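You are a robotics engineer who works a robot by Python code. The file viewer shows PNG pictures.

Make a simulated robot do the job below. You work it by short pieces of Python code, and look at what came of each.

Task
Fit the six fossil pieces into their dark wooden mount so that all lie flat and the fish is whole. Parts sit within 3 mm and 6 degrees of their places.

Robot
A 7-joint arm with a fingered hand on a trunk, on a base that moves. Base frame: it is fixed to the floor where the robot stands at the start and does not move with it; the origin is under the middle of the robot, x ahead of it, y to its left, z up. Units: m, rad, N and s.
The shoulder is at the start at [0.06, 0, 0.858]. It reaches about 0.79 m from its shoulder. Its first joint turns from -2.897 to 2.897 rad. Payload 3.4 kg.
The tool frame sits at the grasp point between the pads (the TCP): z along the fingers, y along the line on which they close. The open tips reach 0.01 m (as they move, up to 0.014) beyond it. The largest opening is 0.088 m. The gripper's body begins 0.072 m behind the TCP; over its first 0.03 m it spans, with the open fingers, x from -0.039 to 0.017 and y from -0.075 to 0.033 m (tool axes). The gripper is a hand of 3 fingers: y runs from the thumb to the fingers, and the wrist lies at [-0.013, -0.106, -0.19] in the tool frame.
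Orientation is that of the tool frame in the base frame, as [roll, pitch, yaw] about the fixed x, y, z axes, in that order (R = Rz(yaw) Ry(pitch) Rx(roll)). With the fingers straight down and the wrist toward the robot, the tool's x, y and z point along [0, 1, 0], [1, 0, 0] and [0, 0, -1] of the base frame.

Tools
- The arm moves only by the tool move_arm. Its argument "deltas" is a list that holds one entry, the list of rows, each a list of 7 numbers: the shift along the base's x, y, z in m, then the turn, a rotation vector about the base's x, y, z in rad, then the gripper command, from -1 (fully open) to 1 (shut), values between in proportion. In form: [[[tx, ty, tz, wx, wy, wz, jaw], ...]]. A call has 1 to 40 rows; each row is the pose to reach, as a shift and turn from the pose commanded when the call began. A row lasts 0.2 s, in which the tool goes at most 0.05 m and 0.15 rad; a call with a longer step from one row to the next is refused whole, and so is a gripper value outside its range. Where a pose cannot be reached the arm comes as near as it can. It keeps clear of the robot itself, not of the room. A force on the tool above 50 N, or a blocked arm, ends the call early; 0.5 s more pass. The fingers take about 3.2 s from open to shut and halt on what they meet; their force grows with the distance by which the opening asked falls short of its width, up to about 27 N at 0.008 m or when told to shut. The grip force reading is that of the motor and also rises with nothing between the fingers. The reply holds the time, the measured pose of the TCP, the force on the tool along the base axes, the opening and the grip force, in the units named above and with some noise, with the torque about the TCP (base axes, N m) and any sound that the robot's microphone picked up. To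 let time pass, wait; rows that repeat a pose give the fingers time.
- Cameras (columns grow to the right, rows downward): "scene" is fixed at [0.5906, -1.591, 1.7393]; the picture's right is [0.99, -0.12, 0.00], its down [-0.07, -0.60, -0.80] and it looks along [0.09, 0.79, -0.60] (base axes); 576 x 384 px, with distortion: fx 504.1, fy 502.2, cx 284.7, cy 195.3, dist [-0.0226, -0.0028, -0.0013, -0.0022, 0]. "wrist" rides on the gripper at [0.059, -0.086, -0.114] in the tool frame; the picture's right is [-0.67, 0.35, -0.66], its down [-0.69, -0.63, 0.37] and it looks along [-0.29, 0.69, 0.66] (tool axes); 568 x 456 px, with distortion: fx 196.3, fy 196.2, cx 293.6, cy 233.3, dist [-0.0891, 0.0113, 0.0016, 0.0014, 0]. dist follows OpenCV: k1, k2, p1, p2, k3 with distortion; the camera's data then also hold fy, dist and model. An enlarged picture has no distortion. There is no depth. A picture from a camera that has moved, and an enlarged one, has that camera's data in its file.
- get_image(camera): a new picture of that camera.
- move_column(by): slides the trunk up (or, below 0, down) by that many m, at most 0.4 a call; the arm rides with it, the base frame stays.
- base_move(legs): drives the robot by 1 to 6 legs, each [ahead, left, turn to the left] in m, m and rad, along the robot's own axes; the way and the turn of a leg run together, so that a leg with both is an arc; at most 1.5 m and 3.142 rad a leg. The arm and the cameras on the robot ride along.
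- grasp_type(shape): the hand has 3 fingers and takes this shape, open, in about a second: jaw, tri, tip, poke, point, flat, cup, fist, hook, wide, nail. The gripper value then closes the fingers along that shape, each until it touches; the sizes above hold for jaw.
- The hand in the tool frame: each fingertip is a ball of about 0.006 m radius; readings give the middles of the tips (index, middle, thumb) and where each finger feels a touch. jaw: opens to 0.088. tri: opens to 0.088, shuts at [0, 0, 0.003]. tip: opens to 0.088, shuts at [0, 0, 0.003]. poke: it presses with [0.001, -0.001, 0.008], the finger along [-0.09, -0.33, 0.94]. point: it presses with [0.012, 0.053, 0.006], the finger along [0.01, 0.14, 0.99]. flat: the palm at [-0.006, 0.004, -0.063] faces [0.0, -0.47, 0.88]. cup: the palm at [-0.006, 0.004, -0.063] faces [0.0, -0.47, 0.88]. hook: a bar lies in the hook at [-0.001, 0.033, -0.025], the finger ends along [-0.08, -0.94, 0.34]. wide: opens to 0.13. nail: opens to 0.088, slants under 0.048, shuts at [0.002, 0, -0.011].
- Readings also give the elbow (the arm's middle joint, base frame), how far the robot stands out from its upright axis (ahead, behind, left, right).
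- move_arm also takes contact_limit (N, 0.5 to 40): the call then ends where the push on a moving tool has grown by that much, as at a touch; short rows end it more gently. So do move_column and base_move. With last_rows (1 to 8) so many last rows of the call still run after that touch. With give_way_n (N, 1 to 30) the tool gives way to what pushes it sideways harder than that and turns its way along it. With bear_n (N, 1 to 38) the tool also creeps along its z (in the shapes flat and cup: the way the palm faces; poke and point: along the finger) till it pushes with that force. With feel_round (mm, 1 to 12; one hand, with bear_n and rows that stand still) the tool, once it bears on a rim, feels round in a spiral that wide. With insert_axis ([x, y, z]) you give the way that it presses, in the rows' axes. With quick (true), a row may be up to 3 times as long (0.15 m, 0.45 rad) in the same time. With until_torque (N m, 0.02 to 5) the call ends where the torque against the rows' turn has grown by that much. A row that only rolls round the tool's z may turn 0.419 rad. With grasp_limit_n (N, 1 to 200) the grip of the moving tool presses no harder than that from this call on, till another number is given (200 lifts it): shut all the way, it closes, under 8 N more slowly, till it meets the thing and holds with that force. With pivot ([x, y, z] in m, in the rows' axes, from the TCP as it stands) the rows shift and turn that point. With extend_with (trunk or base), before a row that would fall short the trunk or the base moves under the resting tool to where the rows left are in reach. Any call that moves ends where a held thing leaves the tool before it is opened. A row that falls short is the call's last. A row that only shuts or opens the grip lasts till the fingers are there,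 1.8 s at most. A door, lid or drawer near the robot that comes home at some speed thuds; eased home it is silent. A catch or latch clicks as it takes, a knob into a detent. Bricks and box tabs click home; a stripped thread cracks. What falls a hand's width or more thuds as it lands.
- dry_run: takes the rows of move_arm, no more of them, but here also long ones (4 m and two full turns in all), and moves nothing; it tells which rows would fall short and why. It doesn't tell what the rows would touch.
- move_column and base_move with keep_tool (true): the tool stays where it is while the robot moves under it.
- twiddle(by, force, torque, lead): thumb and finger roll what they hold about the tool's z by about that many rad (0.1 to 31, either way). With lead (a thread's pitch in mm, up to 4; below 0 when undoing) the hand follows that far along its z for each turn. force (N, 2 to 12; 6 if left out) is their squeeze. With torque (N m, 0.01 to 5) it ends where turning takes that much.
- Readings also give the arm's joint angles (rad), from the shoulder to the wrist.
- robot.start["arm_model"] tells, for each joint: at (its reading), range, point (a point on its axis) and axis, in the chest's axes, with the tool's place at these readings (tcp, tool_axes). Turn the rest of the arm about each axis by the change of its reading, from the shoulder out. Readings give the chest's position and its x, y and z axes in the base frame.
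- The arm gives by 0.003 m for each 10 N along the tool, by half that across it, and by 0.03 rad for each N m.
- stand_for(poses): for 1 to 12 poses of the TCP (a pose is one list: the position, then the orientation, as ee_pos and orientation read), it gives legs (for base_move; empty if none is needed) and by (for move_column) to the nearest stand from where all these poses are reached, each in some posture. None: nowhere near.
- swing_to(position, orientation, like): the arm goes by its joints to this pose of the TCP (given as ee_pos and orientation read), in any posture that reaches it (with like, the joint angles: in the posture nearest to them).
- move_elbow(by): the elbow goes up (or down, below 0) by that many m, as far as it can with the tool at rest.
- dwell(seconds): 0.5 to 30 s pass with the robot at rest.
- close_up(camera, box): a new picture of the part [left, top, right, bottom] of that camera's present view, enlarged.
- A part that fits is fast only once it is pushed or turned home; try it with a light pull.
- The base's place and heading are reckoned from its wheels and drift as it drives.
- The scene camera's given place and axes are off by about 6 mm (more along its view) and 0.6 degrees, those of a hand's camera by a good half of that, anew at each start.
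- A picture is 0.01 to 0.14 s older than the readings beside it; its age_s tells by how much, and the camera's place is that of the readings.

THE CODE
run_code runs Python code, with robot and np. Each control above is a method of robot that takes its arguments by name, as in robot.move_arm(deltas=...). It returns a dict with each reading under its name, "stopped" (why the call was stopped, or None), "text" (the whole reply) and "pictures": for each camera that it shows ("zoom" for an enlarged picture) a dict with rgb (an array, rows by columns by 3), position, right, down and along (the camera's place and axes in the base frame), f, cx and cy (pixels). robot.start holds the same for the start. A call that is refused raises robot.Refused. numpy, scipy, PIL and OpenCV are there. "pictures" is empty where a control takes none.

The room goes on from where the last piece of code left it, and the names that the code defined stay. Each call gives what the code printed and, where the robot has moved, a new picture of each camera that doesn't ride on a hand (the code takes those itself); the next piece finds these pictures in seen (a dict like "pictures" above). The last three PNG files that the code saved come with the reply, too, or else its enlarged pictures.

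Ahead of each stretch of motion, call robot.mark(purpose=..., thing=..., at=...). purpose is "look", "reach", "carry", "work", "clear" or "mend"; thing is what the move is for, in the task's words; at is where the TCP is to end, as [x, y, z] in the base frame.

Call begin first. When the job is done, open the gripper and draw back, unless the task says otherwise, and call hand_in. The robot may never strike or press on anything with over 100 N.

Request:
begin()

```text
The code runs in /workdir/runs/start0.
time_s: 0.0
ee_pos: [0.4569, 0.3215, 0.9238]
orientation: [3.142, -0.001, 1.573]
ft_force: [0.3, 0.3, -0.4]
moment: [-0.01, -0.02, -0.04]
gripper_width: 0.088
grasp_force: 0.1
shape: jaw
fingertips: [[0.0052, 0.0494, 0.0022], [-0.0089, 0.0501, 0.0036], [-0.0003, -0.0503, 0.0016]]
joint angles: [1.452, -0.817, 1.569, 1.312, 0.632, 1.133, 0.335]
elbow: [0.0716, 0.1956, 1.037]
trunk travel left (down, up): [-0.331, 0.259]
robot x, y, heading: [0.003, -0.0001, 0.002]
stands out: [0.52, 0.245, 0.399, 0.24]
chest position: [-0.0008, 0.0016, 0.8576]
chest axes: [[1.0, 0.0, 0.0005], [0.0, 1.0, -0.0012], [-0.0005, 0.0012, 1.0]]
at 0 s; pictures: scene
```

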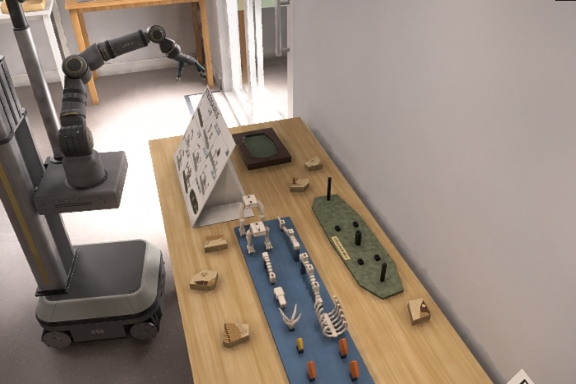

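```python
print(robot.start.keys())
for k,v in robot.start.items():
    if k!='pictures': print(k, v)
for k,p in robot.start['pictures'].items():
    print(k,{a:b for a,b in p.items() if a!='rgb'})
from PIL import Image
import cv2
def save(p,name):
    Image.fromarray(p['rgb'] if isinstance(p,dict) else p).save(name)
r=robot.close_up(camera='scene',box=[130,70,470,384])
save(r['pictures']['zoom'],'a.png'); print({a:b for a,b in r['pictures']['zoom'].items() if a!='rgb'}, r['pictures']['zoom']['rgb'].shape)
r=robot.close_up(camera='scene',box=[220,115,340,205])
save(r['pictures']['zoom'],'b.png')
r=robot.get_image(camera='wrist')
save(r['pictures']['wrist'],'c.png');print({a:b for a,b in r['pictures']['wrist'].items() if a!='rgb'})
```

```text
dict_keys(['stopped', 'text', 'time_s', 'ee_pos', 'orientation', 'ft_force', 'moment', 'gripper_width', 'grasp_force', 'shape', 'fingertips', 'joint angles', 'elbow', 'trunk travel left (down, up)', 'robot x, y, heading', 'stands out', 'chest position', 'chest axes', 'pictures', 'arm_model'])
stopped None
text time_s: 0.0
ee_pos: [0.4569, 0.3215, 0.9238]
orientation: [3.142, -0.001, 1.573]
ft_force: [0.3, 0.3, -0.4]
moment: [-0.01, -0.02, -0.04]
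gripper_width: 0.088
grasp_force: 0.1
shape: jaw
fingertips: [[0.0052, 0.0494, 0.0022], [-0.0089, 0.0501, 0.0036], [-0.0003, -0.0503, 0.0016]]
joint angles: [1.452, -0.817, 1.569, 1.312, 0.632, 1.133, 0.335]
elbow: [0.0716, 0.1956, 1.037]
trunk travel left (down, up): [-0.331, 0.259]
robot x, y, heading: [0.003, -0.0001, 0.002]
stands out: [0.52, 0.245, 0.399, 0.24]
chest position: [-0.0008, 0.0016, 0.8576]
chest axes: [[1.0, 0.0, 0.0005], [0.0, 1.0, -0.0012], [-0.0005, 0.0012, 1.0]]
time_s 0.0
ee_pos [0.4569, 0.3215, 0.9238]
orientation [3.142, -0.001, 1.573]
ft_force [0.3, 0.3, -0.4]
moment [-0.01, -0.02, -0.04]
gripper_width 0.088
grasp_force 0.1
shape jaw
fingertips [[0.0052, 0.0494, 0.0022], [-0.0089, 0.0501, 0.0036], [-0.0003, -0.0503, 0.0016]]
joint angles [1.452, -0.817, 1.569, 1.312, 0.632, 1.133, 0.335]
elbow [0.0716, 0.1956, 1.037]
trunk travel left (down, up) [-0.331, 0.259]
robot x, y, heading [0.003, -0.0001, 0.002]
stands out [0.52, 0.245, 0.399, 0.24]
chest position [-0.0008, 0.0016, 0.8576]
chest axes [[1.0, 0.0, 0.0005], [0.0, 1.0, -0.0012], [-0.0005, 0.0012, 1.0]]
arm_model {'at': [1.45159, -0.81716, 1.56818, 1.31179, 0.63233, 1.13359, 0.3351], 'range': [[-2.86234, 2.86234], [-1.46608, 2.05949], [-2.56563, 2.56563], [0.03491, 2.56563], [-2.86234, 2.86234], [-2.00713, 2.00713], [-3.00197, 3.00197]], 'point': [[0.0604, -0.0009, -0.1532], [0.0604, -0.0011, 0.0003], [0.0537, 0.0554, 0.0539], [0.0719, 0.1912, 0.1788], [0.1536, 0.2438, 0.2191], [0.3517, 0.3069, 0.2564], [0.3938, 0.307, 0.2005]], 'axis': [[-0.0005, 0.0012, -1.0], [0.9929, 0.119, -0.0003], [-0.0864, 0.7232, 0.6852], [-0.0792, 0.6806, -0.7283], [0.9379, 0.2985, 0.1769], [-0.2636, 0.9445, -0.1963], [0.6016, 0.0019, -0.7988]], 'slides': [False, False, False, False, False, False, False], 'tcp': [0.4575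, 0.32, 0.0666], 'tool_axes': [[-0.001, 1.0, 0.0017], [1.0, 0.001, -0.0003], [-0.0003, 0.0017, -1.0]]}
scene {'position': array([ 0.5906, -1.591 ,  1.7393]), 'right': array([ 0.9931, -0.117 ,  0.    ]), 'down': array([-0.0702, -0.5961, -0.7999]), 'along': array([ 0.0936,  0.7944, -0.6002]), 'f': 504.1, 'cx': 284.7, 'cy': 195.3, 'fy': 502.2, 'dist': array([-0.0226, -0.0028, -0.0013, -0.0022,  0.    ]), 'model': 'radial', 'age_s': 0.076}
wrist {'position': array([0.3716, 0.3811, 1.038 ]), 'right': array([ 0.3483, -0.6691,  0.6565]), 'down': array([-0.6288, -0.6861, -0.3657]), 'along': array([ 0.6951, -0.2854, -0.6598]), 'f': 196.3, 'cx': 293.6, 'cy': 233.3, 'fy': 196.2, 'dist': array([-0.0891,  0.0113,  0.0016,  0.0014,  0.    ]), 'model': 'radial', 'age_s': 0.037}
{'position': array([ 0.5906, -1.591 ,  1.7393]), 'right': array([ 0.9931, -0.117 ,  0.    ]), 'down': array([-0.0702, -0.5961, -0.7999]), 'along': array([ 0.0936,  0.7944, -0.6002]), 'f': 609.3, 'cx': 268.5, 'cy': 152.6, 'age_s': 0.076} (384, 576, 3)
{'position': array([0.3716, 0.3811, 1.038 ]), 'right': array([ 0.3483, -0.6691,  0.6565]), 'down': array([-0.6288, -0.6861, -0.3657]), 'along': array([ 0.6951, -0.2854, -0.6598]), 'f': 196.3, 'cx': 293.6, 'cy': 233.3, 'fy': 196.2, 'dist': array([-0.0891,  0.0113,  0.0016,  0.0014,  0.    ]), 'model': 'radial', 'age_s': 0.037}
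at 0 s; pictures: a.png, b.png, c.png
```

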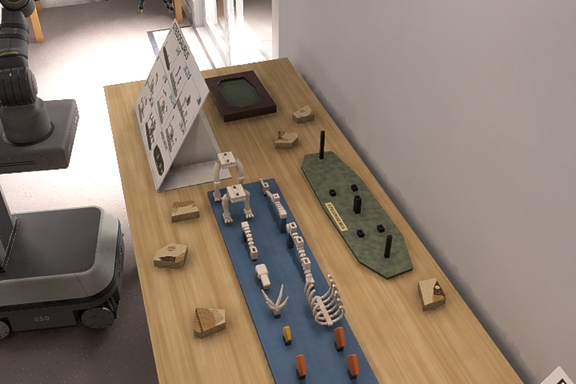

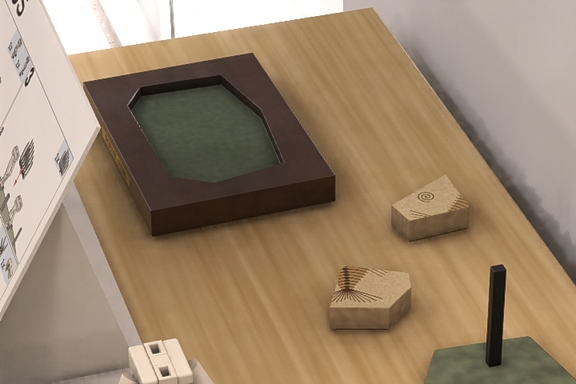

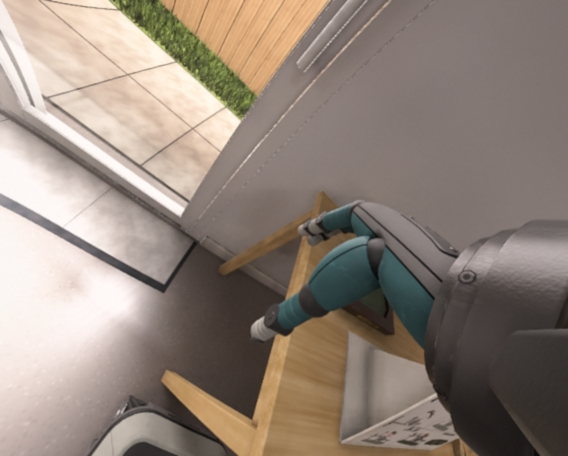

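```python
cent={'A':(313,163),'B':(299,185),'C':(216,244),'D':(204,280),'E':(236,334),'F':(418,311),'M':(262,148)}
Z={}
for k,(u,v) in cent.items():
    w,h=(60,40) if k!='M' else (78,52)
    r=robot.close_up(camera='scene',box=[u-w//2,v-h//2,u+w//2,v+h//2])
    Z[k]=r['pictures']['zoom']; print(k,{a:b for a,b in Z[k].items() if a!='rgb'})
save(np.vstack([np.hstack([Z['A']['rgb'],Z['B']['rgb']]),np.hstack([Z['C']['rgb'],Z['D']['rgb']])]),'a.png')
save(np.vstack([np.hstack([Z['E']['rgb'],Z['F']['rgb']]),np.hstack([Z['M']['rgb'],Z['M']['rgb']*0])]),'b.png')
```

```text
A {'position': array([ 0.5906, -1.591 ,  1.7393]), 'right': array([ 0.9931, -0.117 ,  0.    ]), 'down': array([-0.0702, -0.5961, -0.7999]), 'along': array([ 0.0936,  0.7944, -0.6002]), 'f': 4824.1, 'cx': 16.9, 'cy': 502.4, 'age_s': 0.076}
B {'position': array([ 0.5906, -1.591 ,  1.7393]), 'right': array([ 0.9931, -0.117 ,  0.    ]), 'down': array([-0.0702, -0.5961, -0.7999]), 'along': array([ 0.0936,  0.7944, -0.6002]), 'f': 4824.1, 'cx': 150.8, 'cy': 290.7, 'age_s': 0.076}
C {'position': array([ 0.5906, -1.591 ,  1.7393]), 'right': array([ 0.9931, -0.117 ,  0.    ]), 'down': array([-0.0702, -0.5961, -0.7999]), 'along': array([ 0.0936,  0.7944, -0.6002]), 'f': 4814.2, 'cx': 944.3, 'cy': -275.3, 'age_s': 0.076}
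D {'position': array([ 0.5906, -1.591 ,  1.7393]), 'right': array([ 0.9931, -0.117 ,  0.    ]), 'down': array([-0.0702, -0.5961, -0.7999]), 'along': array([ 0.0936,  0.7944, -0.6002]), 'f': 4794.5, 'cx': 1055.9, 'cy': -618.1, 'age_s': 0.076}
E {'position': array([ 0.5906, -1.591 ,  1.7393]), 'right': array([ 0.9931, -0.117 ,  0.    ]), 'down': array([-0.0702, -0.5961, -0.7999]), 'along': array([ 0.0936,  0.7944, -0.6002]), 'f': 4784.7, 'cx': 750.3, 'cy': -1133.3, 'age_s': 0.076}
F {'position': array([ 0.5906, -1.591 ,  1.7393]), 'right': array([ 0.9931, -0.117 ,  0.    ]), 'down': array([-0.0702, -0.5961, -0.7999]), 'along': array([ 0.0936,  0.7944, -0.6002]), 'f': 4746.0, 'cx': -974.9, 'cy': -908.0, 'age_s': 0.076}
M {'position': array([ 0.5906, -1.591 ,  1.7393]), 'right': array([ 0.9931, -0.117 ,  0.    ]), 'down': array([-0.0702, -0.5961, -0.7999]), 'along': array([ 0.0936,  0.7944, -0.6002]), 'f': 3709.7, 'cx': 454.7, 'cy': 541.3, 'age_s': 0.076}
at 0 s; pictures: a.png, b.png
```

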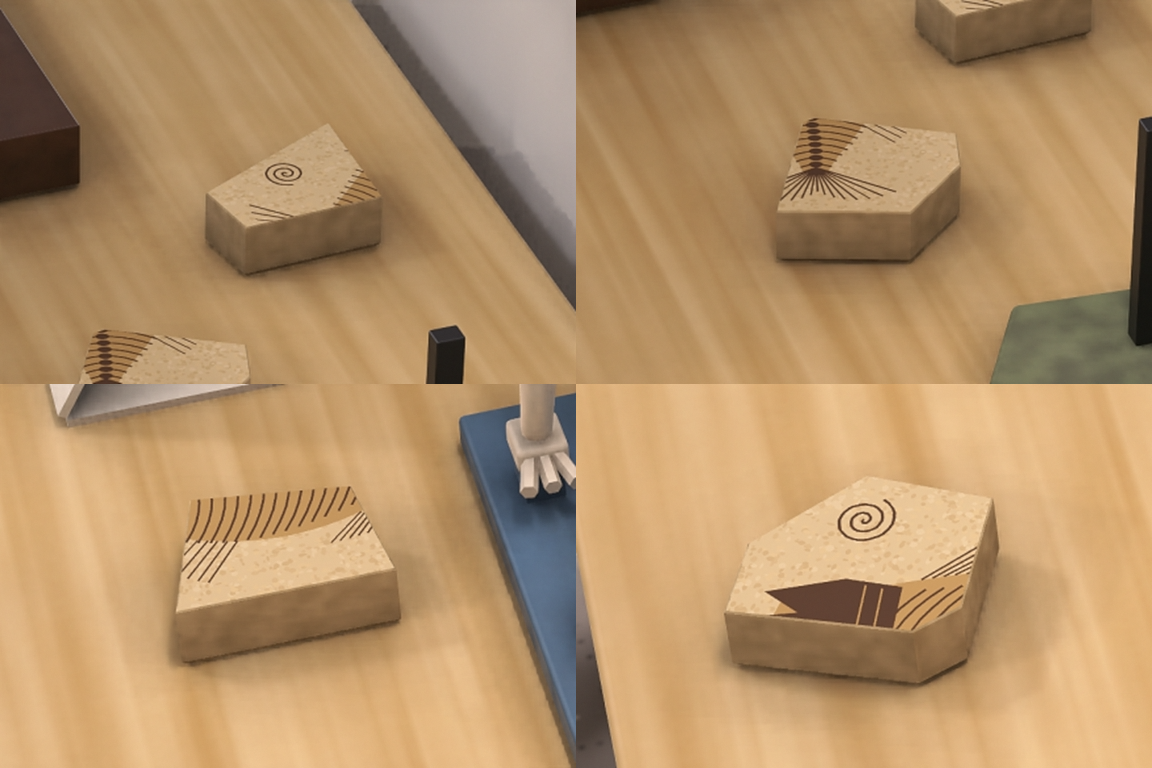

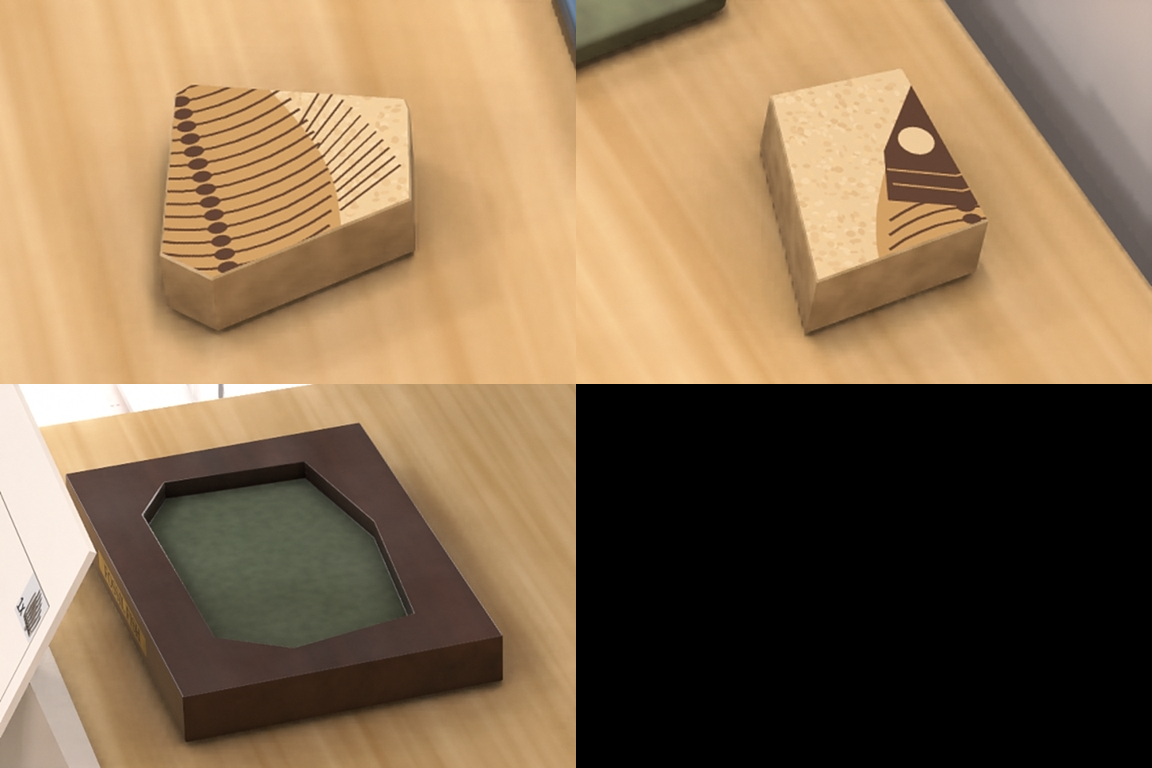

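```python
def Kof(p): return np.array([[p['f'],0,p['cx']],[0,p.get('fy',p['f']),p['cy']],[0,0,1.]])
def Rof(p):
    R=np.array([p['right'],p['down'],p['along']]).T
    U,_,Vt=np.linalg.svd(R); return U@Vt
def ray(p,uv):
    uv=np.array(uv,float).reshape(-1,2)
    d=p.get('dist',None)
    if d is None: n=(uv-[p['cx'],p['cy']])/[p['f'],p.get('fy',p['f'])]
    else: n=cv2.undistortPointsIter(uv.reshape(-1,1,2),Kof(p),np.array(d,float),None,None,(3,100,1e-9)).reshape(-1,2)
    v=np.c_[n,np.ones(len(n))]@Rof(p).T
    return v/np.linalg.norm(v,axis=1,keepdims=True)
def onz(p,uv,z):
    v=ray(p,uv); o=np.array(p['position']); t=(z-o[2])/v[:,2]
    return o+v*t[:,None]
def proj(p,P):
    P=np.array(P,float).reshape(-1,3)
    c=(P-p['position'])@Rof(p)
    d=p.get('dist',None)
    uv,_=cv2.projectPoints(c,np.zeros(3),np.zeros(3),Kof(p),np.zeros(5) if d is None else np.array(d,float))
    return uv.reshape(-1,2)
def tri(obs):
    A=np.zeros((3,3));b=np.zeros(3)
    for p,uv in obs:
        v=ray(p,uv)[0]; M=np.eye(3)-np.outer(v,v); A+=M; b+=M@p['position']
    X=np.linalg.solve(A,b)
    return X,[np.linalg.norm(np.cross(X-p['position'],ray(p,uv)[0])) for p,uv in obs]
np.set_printoptions(precision=4,suppress=True,linewidth=160)
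def zoom(cam,box): return robot.close_up(camera=cam,box=[int(b) for b in box])['pictures']['zoom']
W0=robot.get_image(camera='wrist')['pictures']['wrist']
S0=robot.get_image(camera='scene')['pictures']['scene']
w1=zoom('wrist',[230,300,424,456]); w2=zoom('wrist',[270,160,370,240]); s1=zoom('scene',[135,95,325,235])
print(w1['rgb'].shape)
save(w1,'a.png');save(w2,'b.png');save(s1,'c.png')
```

```text
(453, 568, 3)
at 0 s; pictures: a.png, b.png, c.png
```

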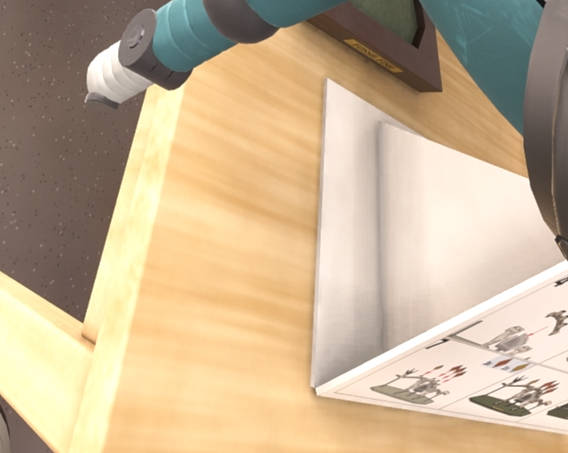

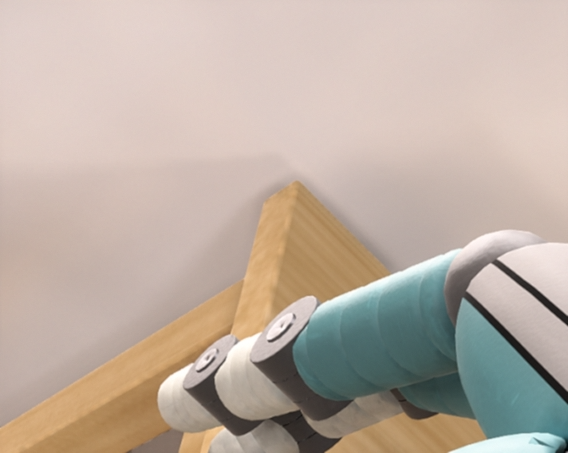

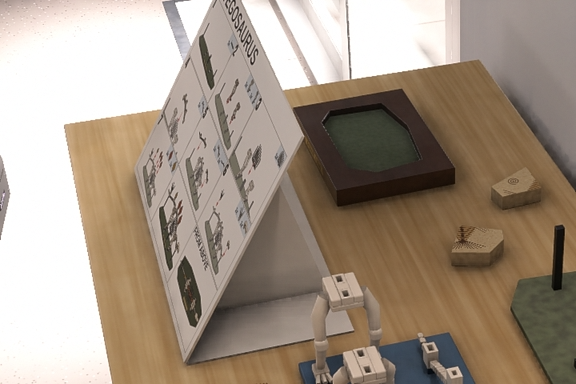

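```python
print(tri([(w2,(297,181)),(s1,(478,59))]))
print(tri([(w1,(442,91)),(Z['M'],(186,741-384))]))
print(tri([(w1,(317,392)),(s1,(134,171))]))
for z in (0.5,0.55,0.6,0.65):
    print(z,onz(s1,[(478,59),(64,124)],z), onz(S0,[(192,383),(482,383)],z))
```

```text
(array([0.8714, 0.2442, 0.7598]), [np.float64(0.005609254174331702), np.float64(0.005609254174331548)])
(array([ 0.6434, -0.1463,  0.7729]), [np.float64(0.01058055461248319), np.float64(0.010580554612483023)])
(array([ 0.3787, -0.0144,  0.7555]), [np.float64(0.006656371709703196), np.float64(0.006656371709703181)])
0.5 [[0.9406 0.7181 0.5   ]
 [0.1841 0.5649 0.5   ]] [[ 0.4313 -0.7762  0.5   ]
 [ 1.2227 -0.873   0.5   ]]
0.55 [[0.9265 0.625  0.55  ]
 [0.2005 0.4779 0.55  ]] [[ 0.4377 -0.8091  0.55  ]
 [ 1.1972 -0.9019  0.55  ]]
0.6 [[0.9124 0.5318 0.6   ]
 [0.2169 0.3909 0.6   ]] [[ 0.4441 -0.842   0.6   ]
 [ 1.1717 -0.9309  0.6   ]]
0.65 [[0.8982 0.4386 0.65  ]
 [0.2333 0.3039 0.65  ]] [[ 0.4505 -0.8749  0.65  ]
 [ 1.1462 -0.9599  0.65  ]]
at 0 s; pictures: none, as the robot has not moved
```

```python
def ortho(p,z,x0,x1,y0,y1,res):
    # image: up = +x, left = +y
    xs=np.arange(x1,x0,-res); ys=np.arange(y1,y0,-res)
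    X,Y=np.meshgrid(xs,ys,indexing='ij')
    P=np.c_[X.ravel(),Y.ravel(),np.full(X.size,z)]
    c=(P-p['position'])@Rof(p)
    n=c[:,:2]/c[:,2:3]
    d=p.get('dist',None)
    if d is not None:
        r2=(n**2).sum(1); k=1+d[0]*r2+d[1]*r2**2+d[4]*r2**3
        x,y=n[:,0],n[:,1]
        n=np.c_[x*k+2*d[2]*x*y+d[3]*(r2+2*x*x), y*k+d[2]*(r2+2*y*y)+2*d[3]*x*y]
    uv=n*[p['f'],p.get('fy',p['f'])]+[p['cx'],p['cy']]
    uv[c[:,2]<=0]=-1
    uv=uv.reshape(X.shape+(2,)).astype(np.float32)
    return cv2.remap(p['rgb'],uv[...,0],uv[...,1],cv2.INTER_CUBIC)
ZT=0.755
o=ortho(S0,ZT,0.0,1.2,-1.1,0.4,0.0015).copy()
for x in np.arange(0,1.21,0.1):
    r=int((1.2-x)/0.0015); cv2.line(o,(0,r),(8,r),(255,0,0)); cv2.putText(o,'%.1f'%x,(10,r+4),0,0.4,(255,0,0))
for y in np.arange(-1.1,0.41,0.1):
    c=int((0.4-y)/0.0015); cv2.line(o,(c,0),(c,8),(255,0,0)); cv2.putText(o,'%.1f'%y,(c-12,20),0,0.4,(255,0,0))
save(o,'a.png')
# top and bottom corner pairs
pairs={'A':[((245,227),(246,274)),((381,199),(380,243)),((206,193),(206,240))],
'B':[((777-576,211),(777-576,259)),((912-576,213),(912-576,261))],
'C':[((176,613-384),(182,663-384)),((395,568-384),(400,619-384))],
'D':[((724-576,612-384),(733-576,662-384)),((915-576,630-384),(920-576,684-384))],
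'E':[((212,279),(218,331)),((411,198),(415,252))],
'F':[((818-576,281),(806-576,334)),((987-576,220),(975-576,272))],
'M':[((183,697-384),(186,741-384)),((502,636-384),(503,680-384))]}
from scipy.optimize import minimize_scalar, least_squares
for k,ps in pairs.items():
    for t,b in ps:
        B=onz(Z[k],b,ZT)[0]
        f=lambda h:np.linalg.norm(proj(Z[k],B+[0,0,h])[0]-t)
        s=minimize_scalar(f,bounds=(0,0.1),method='bounded',options={'xatol':1e-6}); print(k,B,round(s.x,4),round(s.fun,2))
```

```text
A [ 0.8428 -0.1608  0.755 ] 0.0204 2.62
A [ 0.8947 -0.1466  0.755 ] 0.0192 1.39
A [ 0.8317 -0.1372  0.755 ] 0.0205 1.33
B [ 0.7633 -0.2723  0.755 ] 0.0203 0.37
B [ 0.8091 -0.2788  0.755 ] 0.0203 1.38
C [ 0.4886 -0.5328  0.755 ] 0.02 0.5
C [ 0.553  -0.5213  0.755 ] 0.0205 0.3
D [ 0.4518 -0.6655  0.755 ] 0.0198 0.81
D [ 0.5026 -0.6795  0.755 ] 0.0212 2.01
E [ 0.5459 -0.863   0.755 ] 0.0203 0.36
E [ 0.5949 -0.8455  0.755 ] 0.0211 0.37
F [ 0.9886 -0.8509  0.755 ] 0.0209 0.55
F [ 1.0385 -0.8367  0.755 ] 0.0204 1.82
M [ 0.6348 -0.129   0.755 ] 0.0249 0.69
M [ 0.7905 -0.0942  0.755 ] 0.0252 1.41
at 0 s; pictures: a.png
```

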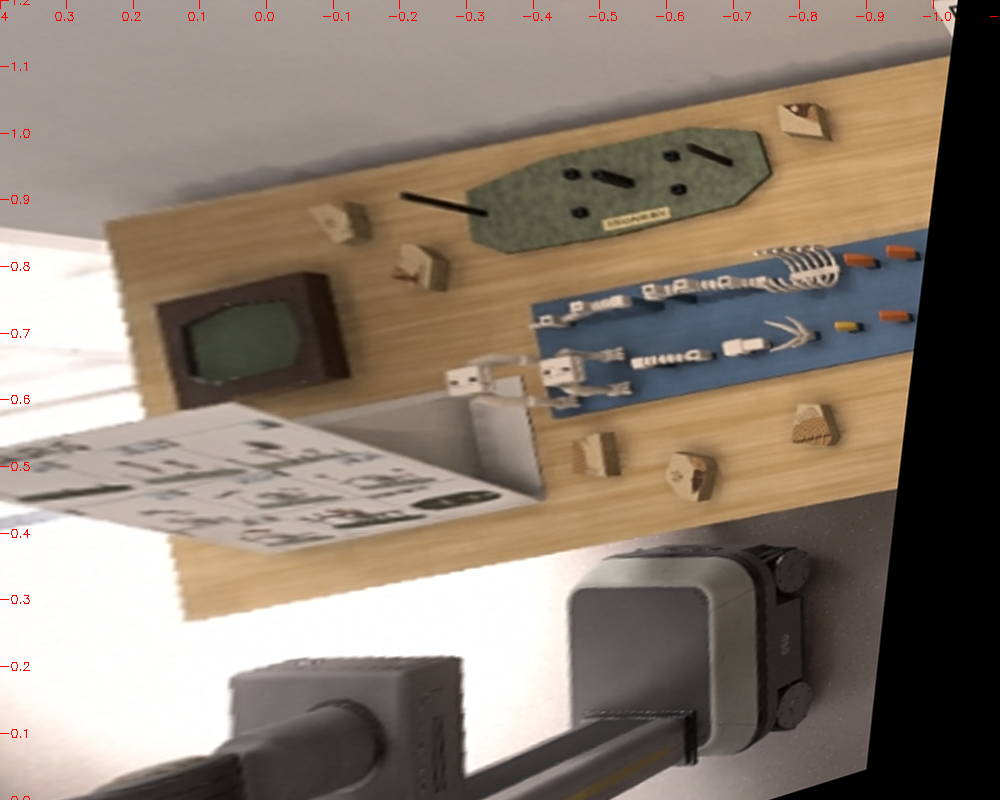

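```python
px={'A':[(206,193),(245,227),(381,199),(328,124)],
'B':[(201,211),(336,213),(384,165),(379,132),(231,118)],
'C':[(176,229),(395,184),(351,102),(191,115)],
'D':[(148,228),(339,246),(389,227),(416,114),(290,92),(173,159)],
'E':[(161,254),(212,279),(411,198),(407,98),(191,84),(176,93)],
'F':[(242,281),(411,220),(327,68),(195,96)],
'M':[(142,131),(215,253),(293,264),(414,230),(374,136),(304,77),(165,98)]}
poly={}; ims=[]
for k in px:
    z=ZT+(0.025 if k=='M' else 0.0203)
    poly[k]=onz(Z[k],px[k],z)[:,:2]
    c=poly[k].mean(0)
    e=np.roll(poly[k],-1,0)-poly[k]
    ang=np.degrees(np.arctan2(e[:,1],e[:,0]))
    print(k,c,'len',np.round(np.linalg.norm(e,axis=1)*1000,1),'int ang at start',np.round(180-((ang-np.roll(ang,1))%360),1))
    if k!='M':
        o=ortho(Z[k],z,c[0]-.05,c[0]+.05,c[1]-.05,c[1]+.05,0.00025)[:400,:400].copy()
        for i,q in enumerate(poly[k]):
            cv2.putText(o,str(i),(int((c[1]+.05-q[1])/.00025),int((c[0]+.05-q[0])/.00025)),0,0.5,(0,0,255))
            cv2.circle(o,(int((c[1]+.05-q[1])/.00025),int((c[0]+.05-q[0])/.00025)),1,(0,0,255))
        cv2.putText(o,k,(10,30),0,1,(0,0,0)); ims.append(o)
    else:
        o=ortho(Z[k],z,c[0]-.1,c[0]+.1,c[1]-.13,c[1]+.13,0.00025); save(o,'b.png')
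save(np.vstack([np.hstack(ims[:3]),np.hstack(ims[3:])]),'a.png')
```

```text
A [ 0.8626 -0.1353] len [26.  53.4 53.4 66.2] int ang at start [104.1 100.8  91.9  63.2]
B [ 0.8025 -0.251 ] len [45.9 33.1 19.9 52.1 56.5] int ang at start [ 80.3 120.3 145.5 102.2  91.8]
C [ 0.5188 -0.505 ] len [65.3 40.2 48.  50.2] int ang at start [ 74.8  82.9 107.4  94.9]
D [ 0.4904 -0.6515] len [53.  14.5 42.5 37.2 38.7 25.8] int ang at start [ 90.4 144.4 122.3  99.5 125.2 138.3]
E [ 0.5584 -0.831 ] len [14.9 52.3 30.5 54.6  4.5 48.4] int ang at start [120.3 123.9 111.9  99.7 136.7 127.5]
F [ 1.0142 -0.8153] len [51.3 52.1 38.2 61. ] int ang at start [ 67.5 100.9  86.8 104.8]
M [ 0.686  -0.0031] len [122.3  39.1  65.2  91.4  70.2  73.7  34.4] int ang at start [143.4 125.  137.6 104.6 161.2 105.1 123.1]
at 0 s; pictures: b.png, a.png
```

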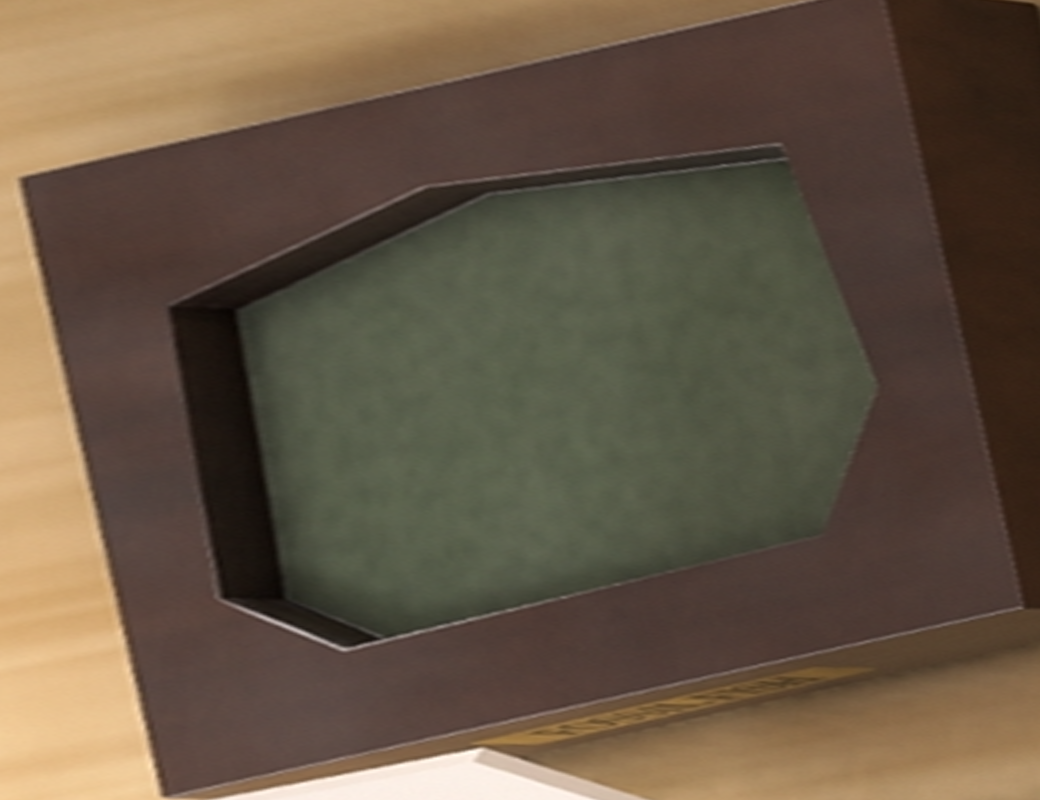

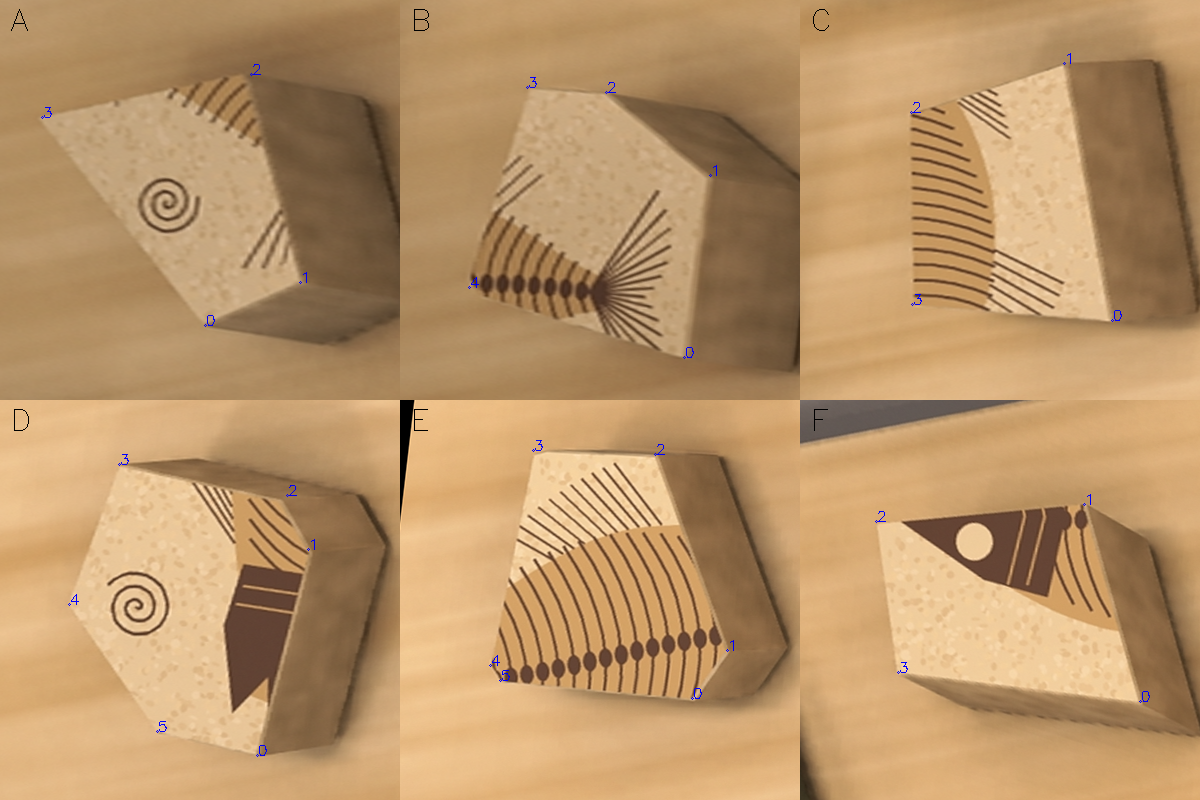

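```python
px['B']=[(201,211),(336,213),(384,165),(379,132),(236,117),(227,123)]
poly['B']=onz(Z['B'],px['B'],ZT+.0203)[:,:2]
def R2(a): return np.array([[np.cos(a),-np.sin(a)],[np.sin(a),np.cos(a)]])
def centroid(P):
    x,y=P[:,0],P[:,1]; c=x*np.roll(y,-1)-np.roll(x,-1)*y; A=c.sum()/2
    return np.array([((x+np.roll(x,-1))*c).sum(),((y+np.roll(y,-1))*c).sum()])/(6*A)
names='ABCDEF'
c0={k:centroid(poly[k]) for k in poly}
wallm=[('F',3,3),('E',2,3),('F',2,2),('D',5,2),('D',4,1),('D',3,0),('C',0,0),('B',2,0),('B',1,6),('B',0,5),('A',0,5),('A',3,4)]
adj=[('F',1,'D',0),('F',0,'E',1),('D',1,'E',0),('D',2,'C',1),('E',5,'C',2),('E',3,'A',2),('B',3,'C',3),('B',5,'A',1),('B',4,'E',4)]
def edge(P,i): return P[i],P[(i+1)%len(P)]
def nrm(P,i):
    a,b=edge(P,i); d=(b-a)/np.linalg.norm(b-a); return np.array([d[1],-d[0]])
def eang(P,i):
    a,b=edge(P,i); return np.arctan2(*(b-a)[::-1])
x0=[]
for k in names:
    w=[m for m in wallm if m[0]==k][0]
    x0+=[*c0['M'],eang(poly['M'],w[2])-eang(poly[k],w[1])]
def placed(x): return {k:(poly[k]-c0[k])@R2(x[3*i+2]).T+x[3*i:3*i+2] for i,k in enumerate(names)}
def res(x):
    Q=placed(x); r=[]
    for k,i,j in wallm:
        for q in edge(Q[k],i): r.append((poly['M'][j]-q)@nrm(poly['M'],j)-x[-2])
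    for k,i,l,j in adj[:-1]:
        for q in edge(Q[k],i): r.append((q-Q[l][j])@nrm(Q[l],j)-x[-1])
    return np.array(r)*1000
s=least_squares(res,np.array(x0+[.001,.001])); print(s.x[-2:],np.round(s.fun,1)); Q=placed(s.x)
for i,k in enumerate(names):
    print(k,c0[k],'->',s.x[3*i:3*i+2],'rot',round((np.degrees(s.x[3*i+2])+180)%360-180,1),'normals',[round(float(np.degrees(np.arctan2(*nrm(Q[k],j)[::-1])))) for j in range(len(Q[k]))])
rs=0.0002; cm=c0['M']
def topix(P): return np.c_[(cm[1]+.11-P[:,1])/rs,(cm[0]+.08-P[:,0])/rs]
canvas=ortho(Z['M'],ZT+.025,cm[0]-.08,cm[0]+.08,cm[1]-.11,cm[1]+.11,rs).copy()
H,Wd=canvas.shape[:2]
rr,cc=np.mgrid[:H,:Wd]; PP=np.c_[cm[0]+.08-rr.ravel()*rs,cm[1]+.11-cc.ravel()*rs]
for i,k in enumerate(names):
    m=np.zeros((H,Wd),np.uint8); cv2.fillPoly(m,[topix(Q[k]).round().astype(np.int32)],1)
    src=(PP-s.x[3*i:3*i+2])@R2(s.x[3*i+2])+c0[k]
    c=(np.c_[src,np.full(len(src),ZT+.0203)]-Z[k]['position'])@Rof(Z[k]); uv=(c[:,:2]/c[:,2:]*Z[k]['f']+[Z[k]['cx'],Z[k]['cy']]).reshape(H,Wd,2).astype(np.float32)
    im=cv2.remap(Z[k]['rgb'],uv[...,0],uv[...,1],cv2.INTER_CUBIC); canvas[m>0]=im[m>0]
for k in names:
    cv2.putText(canvas,k,tuple(topix(centroid(Q[k])[None])[0].astype(int)),0,1,(0,0,255),2)
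    for j in range(len(Q[k])):
        a,b=edge(Q[k],j); cv2.putText(canvas,str(j),tuple(topix(((a+b)/2-.004*nrm(Q[k],j))[None])[0].astype(int)),0,.6,(255,0,0),2)
save(canvas,'a.png'); lay0=s.x.copy()
s2=zoom('scene',[120,80,345,230]); save(s2,'b.png')
s3=zoom('scene',[0,10,300,360]); save(s3,'c.png')
```

```text
[ 0.0016 -0.0005] [-0.1  0.5 -0.4  0.2  0.2  0.6 -0.5 -1.   0.2 -0.1 -0.1 -0.3 -0.2  0.5  0.5  0.2 -0.5  0.3  0.4 -0.9 -0.2  0.1  0.5  0.   0.6 -0.4  0.3  0.5  0.6 -1.4 -1.
  0.2  0.5  0.1  0.2 -0.1 -0.6 -0.1  0.3  0.1]
A [ 0.8653 -0.1334] -> [0.704  0.0495] rot -103.3 normals [101, -180, -92, 25]
B [ 0.7972 -0.2499] -> [0.6574 0.0471] rot -163.1 normals [99, 158, -167, -90, -31, 0]
C [ 0.5179 -0.5062] -> [ 0.6583 -0.005 ] rot -86.2 normals [-166, -69, 4, 89]
D [ 0.4903 -0.65  ] -> [ 0.6793 -0.059 ] rot 123.5 normals [20, 55, 113, -166, -112, -70]
E [ 0.5627 -0.8322] -> [0.7078 0.0008] rot 9.1 normals [-117, -61, 8, 88, 131, -176]
F [ 1.0138 -0.8166] -> [ 0.7246 -0.0456] rot -166.1 normals [120, -161, -68, 7]
at 0 s; pictures: a.png, b.png, c.png
```

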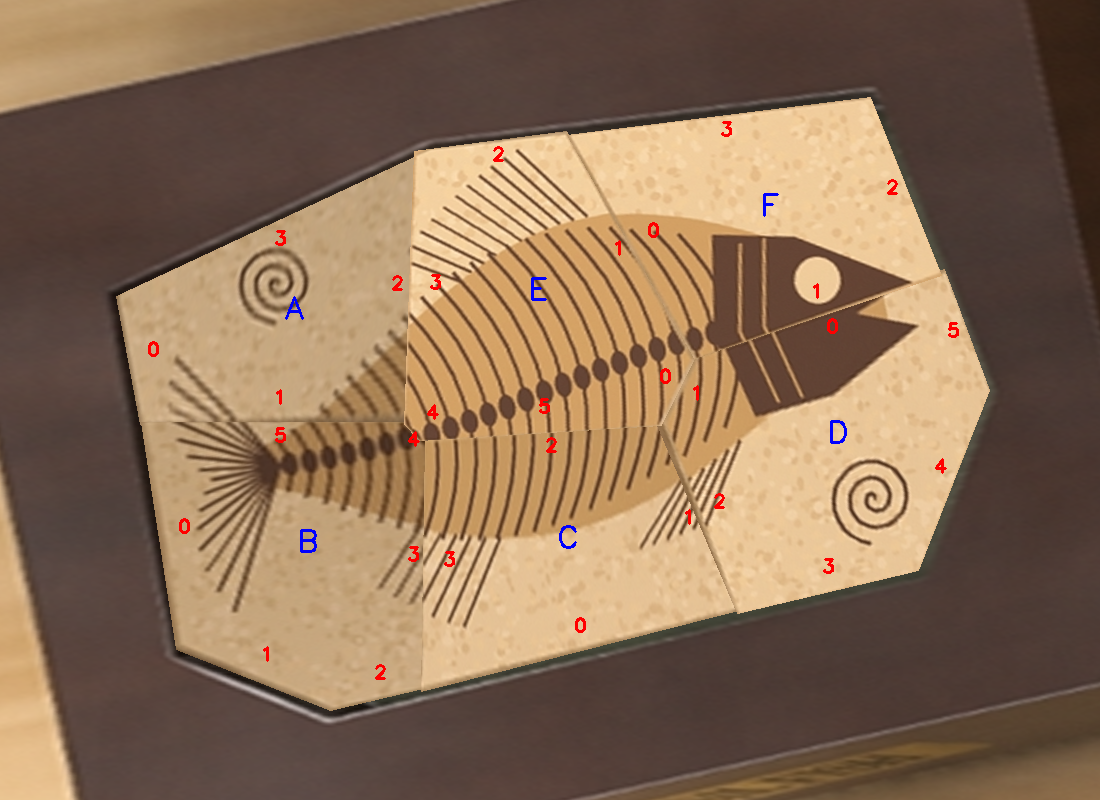

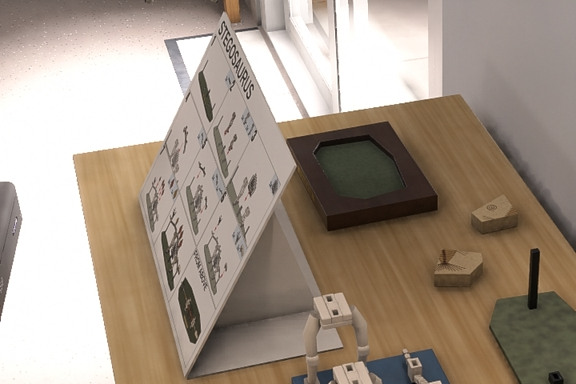

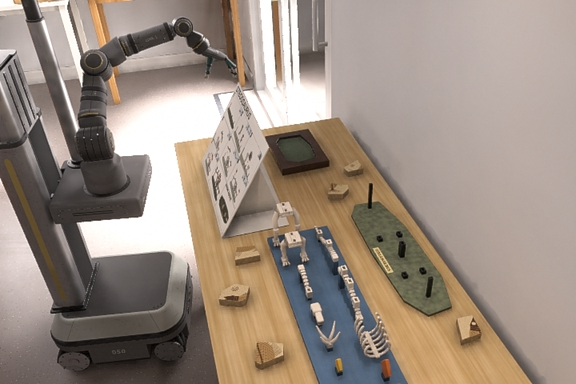

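```python
b1,b2,b3=onz(s2,[(139,193),(188,378),(343,347)],ZT)
d=(b1-b2)/np.linalg.norm(b1-b2); print('sign bottom',b1,b2,b3,np.linalg.norm(b1-b2),d)
def onplane(p,uv,P0,n):
    v=ray(p,uv)[0]; return p['position']+v*((P0-p['position'])@n)/(v@n)
t1=onplane(s2,(224,12),b1,d); t2=onplane(s2,(296,165),b2,d); print('top',t1,t2)
def vert(p,b,t):
    B=onz(p,b,ZT)[0]; s=minimize_scalar(lambda h:np.linalg.norm(proj(p,B+[0,0,h])[0]-t),bounds=(0,0.5),method='bounded'); return B,s.x,s.fun
print('post1',vert(s2,(532,313),(535,250)))
s4=zoom('scene',[220,170,450,384]); save(s4,'a.png')
print(onz(S0,[(149,140),(192,383),(301,118),(482,383)],ZT))
s5=zoom('scene',[20,220,200,360]); save(s5,'b.png')
s6=zoom('scene',[130,15,230,95]); save(s6,'c.png')
```

```text
sign bottom [ 0.3727 -0.0003  0.755 ] [ 0.4532 -0.4179  0.755 ] [ 0.6382 -0.3817  0.755 ] 0.4252652841094961 [-0.1892  0.9819 -0.    ]
top [0.5166 0.0274 1.0122] [ 0.5964 -0.3903  1.0194]
post1 (array([ 0.8781, -0.3421,  0.755 ]), np.float64(0.0961120774161056), np.float64(1.1364450908311003))
[[ 0.2716  0.1223  0.755 ]
 [ 0.464  -0.9439  0.755 ]
 [ 0.8724  0.2295  0.755 ]
 [ 1.0926 -1.0207  0.755 ]]
at 0 s; pictures: a.png, b.png, c.png
```

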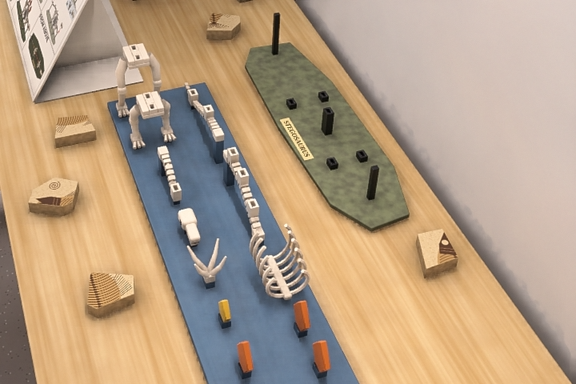

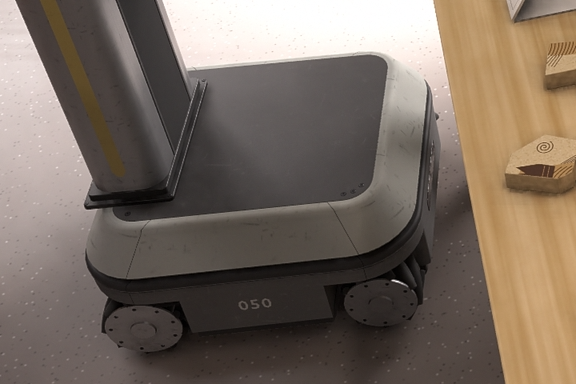

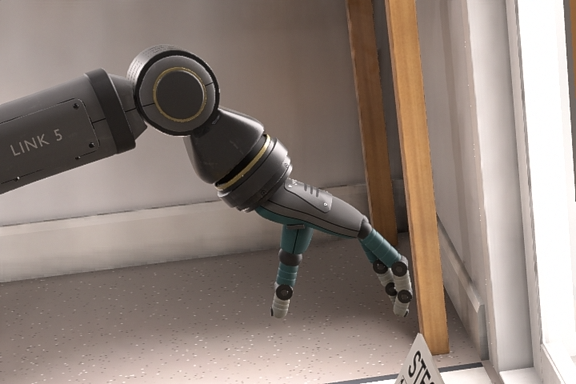

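```python
from scipy.spatial.transform import Rotation as Rot
AM=robot.start['arm_model']; q0=np.array(AM['at']); QR=np.array(AM['range']); AP=np.array(AM['point']); AX=np.array(AM['axis']); AX/=np.linalg.norm(AX,axis=1,keepdims=True)
def rodr(a,t):
    K=np.array([[0,-a[2],a[1]],[a[2],0,-a[0]],[-a[1],a[0],0]]); return np.eye(3)+np.sin(t)*K+(1-np.cos(t))*K@K
TA=np.array(AM['tool_axes']).T
def fk(q):
    R=np.eye(3);t=np.zeros(3);pts=[];axs=[]
    for i in range(7):
        pts.append(R@AP[i]+t); axs.append(R@AX[i])
        Ri=rodr(AX[i],q[i]-q0[i]); t=t+R@(AP[i]-Ri@AP[i]); R=R@Ri
    return R@np.array(AM['tcp'])+t,R@TA,np.array(pts),np.array(axs)
p,R,pts,axs=fk(np.zeros(7)); print(p,R,pts,axs,sep='\n')
def Rpsi(psi):
    a=np.radians(psi); y=np.array([np.cos(a),np.sin(a),0]); z=np.array([0,0,-1.]); return np.array([np.cross(y,z),y,z]).T
def rpy(R): return Rot.from_matrix(R).as_euler('xyz')
print(rpy(Rpsi(0)))
r=robot.dry_run(deltas=[[[0.0,-0.1,0.1,0,0,-0.5,-1],[0.1,-0.2,0.1,0,0,-1.0,-1]]]); print({k:v for k,v in r.items()})
r=robot.stand_for(poses=[[0.704,0.05,0.79,*rpy(Rpsi(-85))],[0.865,-0.133,0.77,*rpy(Rpsi(18))]]); print(r)
s5=zoom('scene',[10,120,160,220]); save(s5,'a.png')
print(onz(zoom('scene',[20,220,200,360]),[(145,352),(378,325)],0))
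```

```text
[0.0906 0.0107 0.7867]
[[-0.0001 -0.7983  0.6022]
 [ 1.     -0.0007 -0.0008]
 [ 0.0011  0.6022  0.7983]]
[[ 0.0604 -0.0009 -0.1532]
 [ 0.0605 -0.0012  0.0003]
 [ 0.0606 -0.0012  0.0785]
 [ 0.0948 -0.0014  0.2607]
 [ 0.0606 -0.0015  0.3601]
 [ 0.0608 -0.0017  0.5714]
 [ 0.0609 -0.0018  0.6414]]
[[-0.0005  0.0012 -1.    ]
 [-0.0001  1.      0.0013]
 [ 0.0005 -0.0012  1.    ]
 [-0.0001  1.      0.0012]
 [ 0.0006 -0.0012  1.    ]
 [-0.0001  1.      0.0011]
 [ 0.0005 -0.0011  1.    ]]
[3.1416 0.     1.5708]
{'stopped': None, 'text': 'would fall short: row 2 (row 2: the arm is stretched; short by 0.033 m and 0.122 rad; the last pose is in reach with the trunk moved by 0.15 m; with extend_with the robot looks for a place from which the rows are in reach)\nfingertips at the last pose, as now bent (base frame): [[0.588, 0.083, 1.022], [0.577, 0.074, 1.021], [0.53, 0.163, 1.023]]', 'would fall short': 'row 2 (row 2: the arm is stretched; short by 0.033 m and 0.122 rad; the last pose is in reach with the trunk moved by 0.15 m; with extend_with the robot looks for a place from which the rows are in reach)', 'fingertips at the last pose, as now bent (base frame)': [[0.588, 0.083, 1.022], [0.577, 0.074, 1.021], [0.53, 0.163, 1.023]], 'pictures': {}}
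{'stopped': None, 'text': 'legs: [[0.375, -0.225, 0.0], [0.0, 0.0, 0.524]]\nby: -0.1', 'legs': [[0.375, -0.225, 0.0], [0.0, 0.0, 0.524]], 'by': -0.1, 'pictures': {}}
[[-0.1861 -0.2262  0.    ]
 [ 0.1575 -0.2173  0.    ]]
at 0 s; pictures: scene, a.png
```

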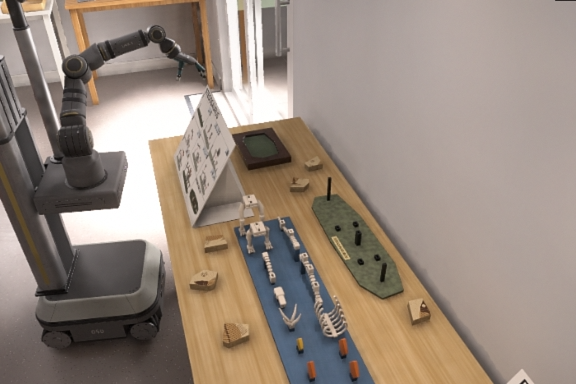

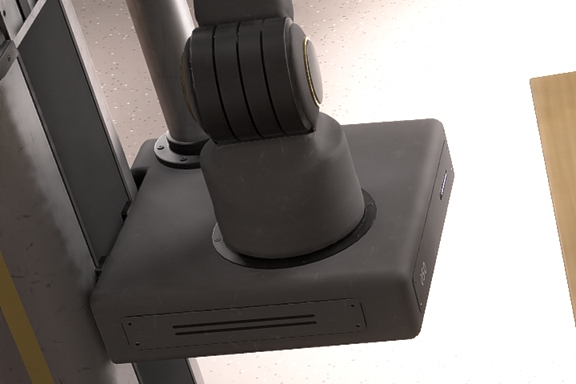

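```python
for z in (0.68,0.70): print(z,onz(s5,[(442,120),(413,290),(92,297),(295,222)],z))
c=onz(s5,(413,290),0.70)[0]
print(minimize_scalar(lambda h:np.linalg.norm(proj(s5,c-[0,0,h])[0]-(420,338)),bounds=(0,.3),method='bounded').x)
print('legs1',vert(s4,(140,112),(134,50)),'legs2',vert(s4,(153,141),(149,99)))
print('post2',vert(s4,(327,134),(328,109)),'post3',vert(s4,(372,198),(375,168)))
a=zoom('scene',[225,180,325,260]);save(a,'a.png')
a=zoom('scene',[290,270,450,384]);save(a,'b.png')
a=zoom('scene',[100,0,320,150]);save(a,'c.png')
print('floor pts from wrist',onz(W0,[(165,290),(196,240),(0,205),(163,378),(221,270),(183,218),(45,110),(0,120)],0))
print('floor pts from scene',onz(S0,[(185,94),(95,102),(212,88),(230,90)],0))
```

```text
0.68 [[ 0.1611  0.1749  0.68  ]
 [ 0.1743 -0.1231  0.68  ]
 [-0.1154 -0.0997  0.68  ]
 [ 0.0454  0.0019  0.68  ]]
0.7 [[ 0.1692  0.1416  0.7   ]
 [ 0.1822 -0.1508  0.7   ]
 [-0.102  -0.1279  0.7   ]
 [ 0.0557 -0.0282  0.7   ]]
0.05376194632082121
legs1 (array([ 0.6273, -0.4623,  0.755 ]), np.float64(0.13017319536558283), np.float64(2.8358519493374503)) legs2 (array([ 0.6434, -0.5352,  0.755 ]), np.float64(0.08849799266402768), np.float64(2.2992233094189163))
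post2 (array([ 0.9246, -0.5517,  0.755 ]), np.float64(0.053048087581452935), np.float64(1.9304107377317545)) post3 (array([ 0.9587, -0.6973,  0.755 ]), np.float64(0.061825456545303255), np.float64(2.022893012448448))
floor pts from wrist [[0.5966 0.3538 0.    ]
 [0.8827 0.414  0.    ]
 [0.4725 0.9955 0.    ]
 [0.3224 0.1284 0.    ]
 [0.8446 0.2067 0.    ]
 [0.9288 0.5449 0.    ]
 [0.8519 1.3273 0.    ]
 [0.6979 1.3089 0.    ]]
floor pts from scene [[ 0.2395  2.1254  0.    ]
 [-0.4396  2.0659  0.    ]
 [ 0.4507  2.2116 -0.    ]
 [ 0.5932  2.1572  0.    ]]
at 0 s; pictures: a.png, b.png, c.png
```

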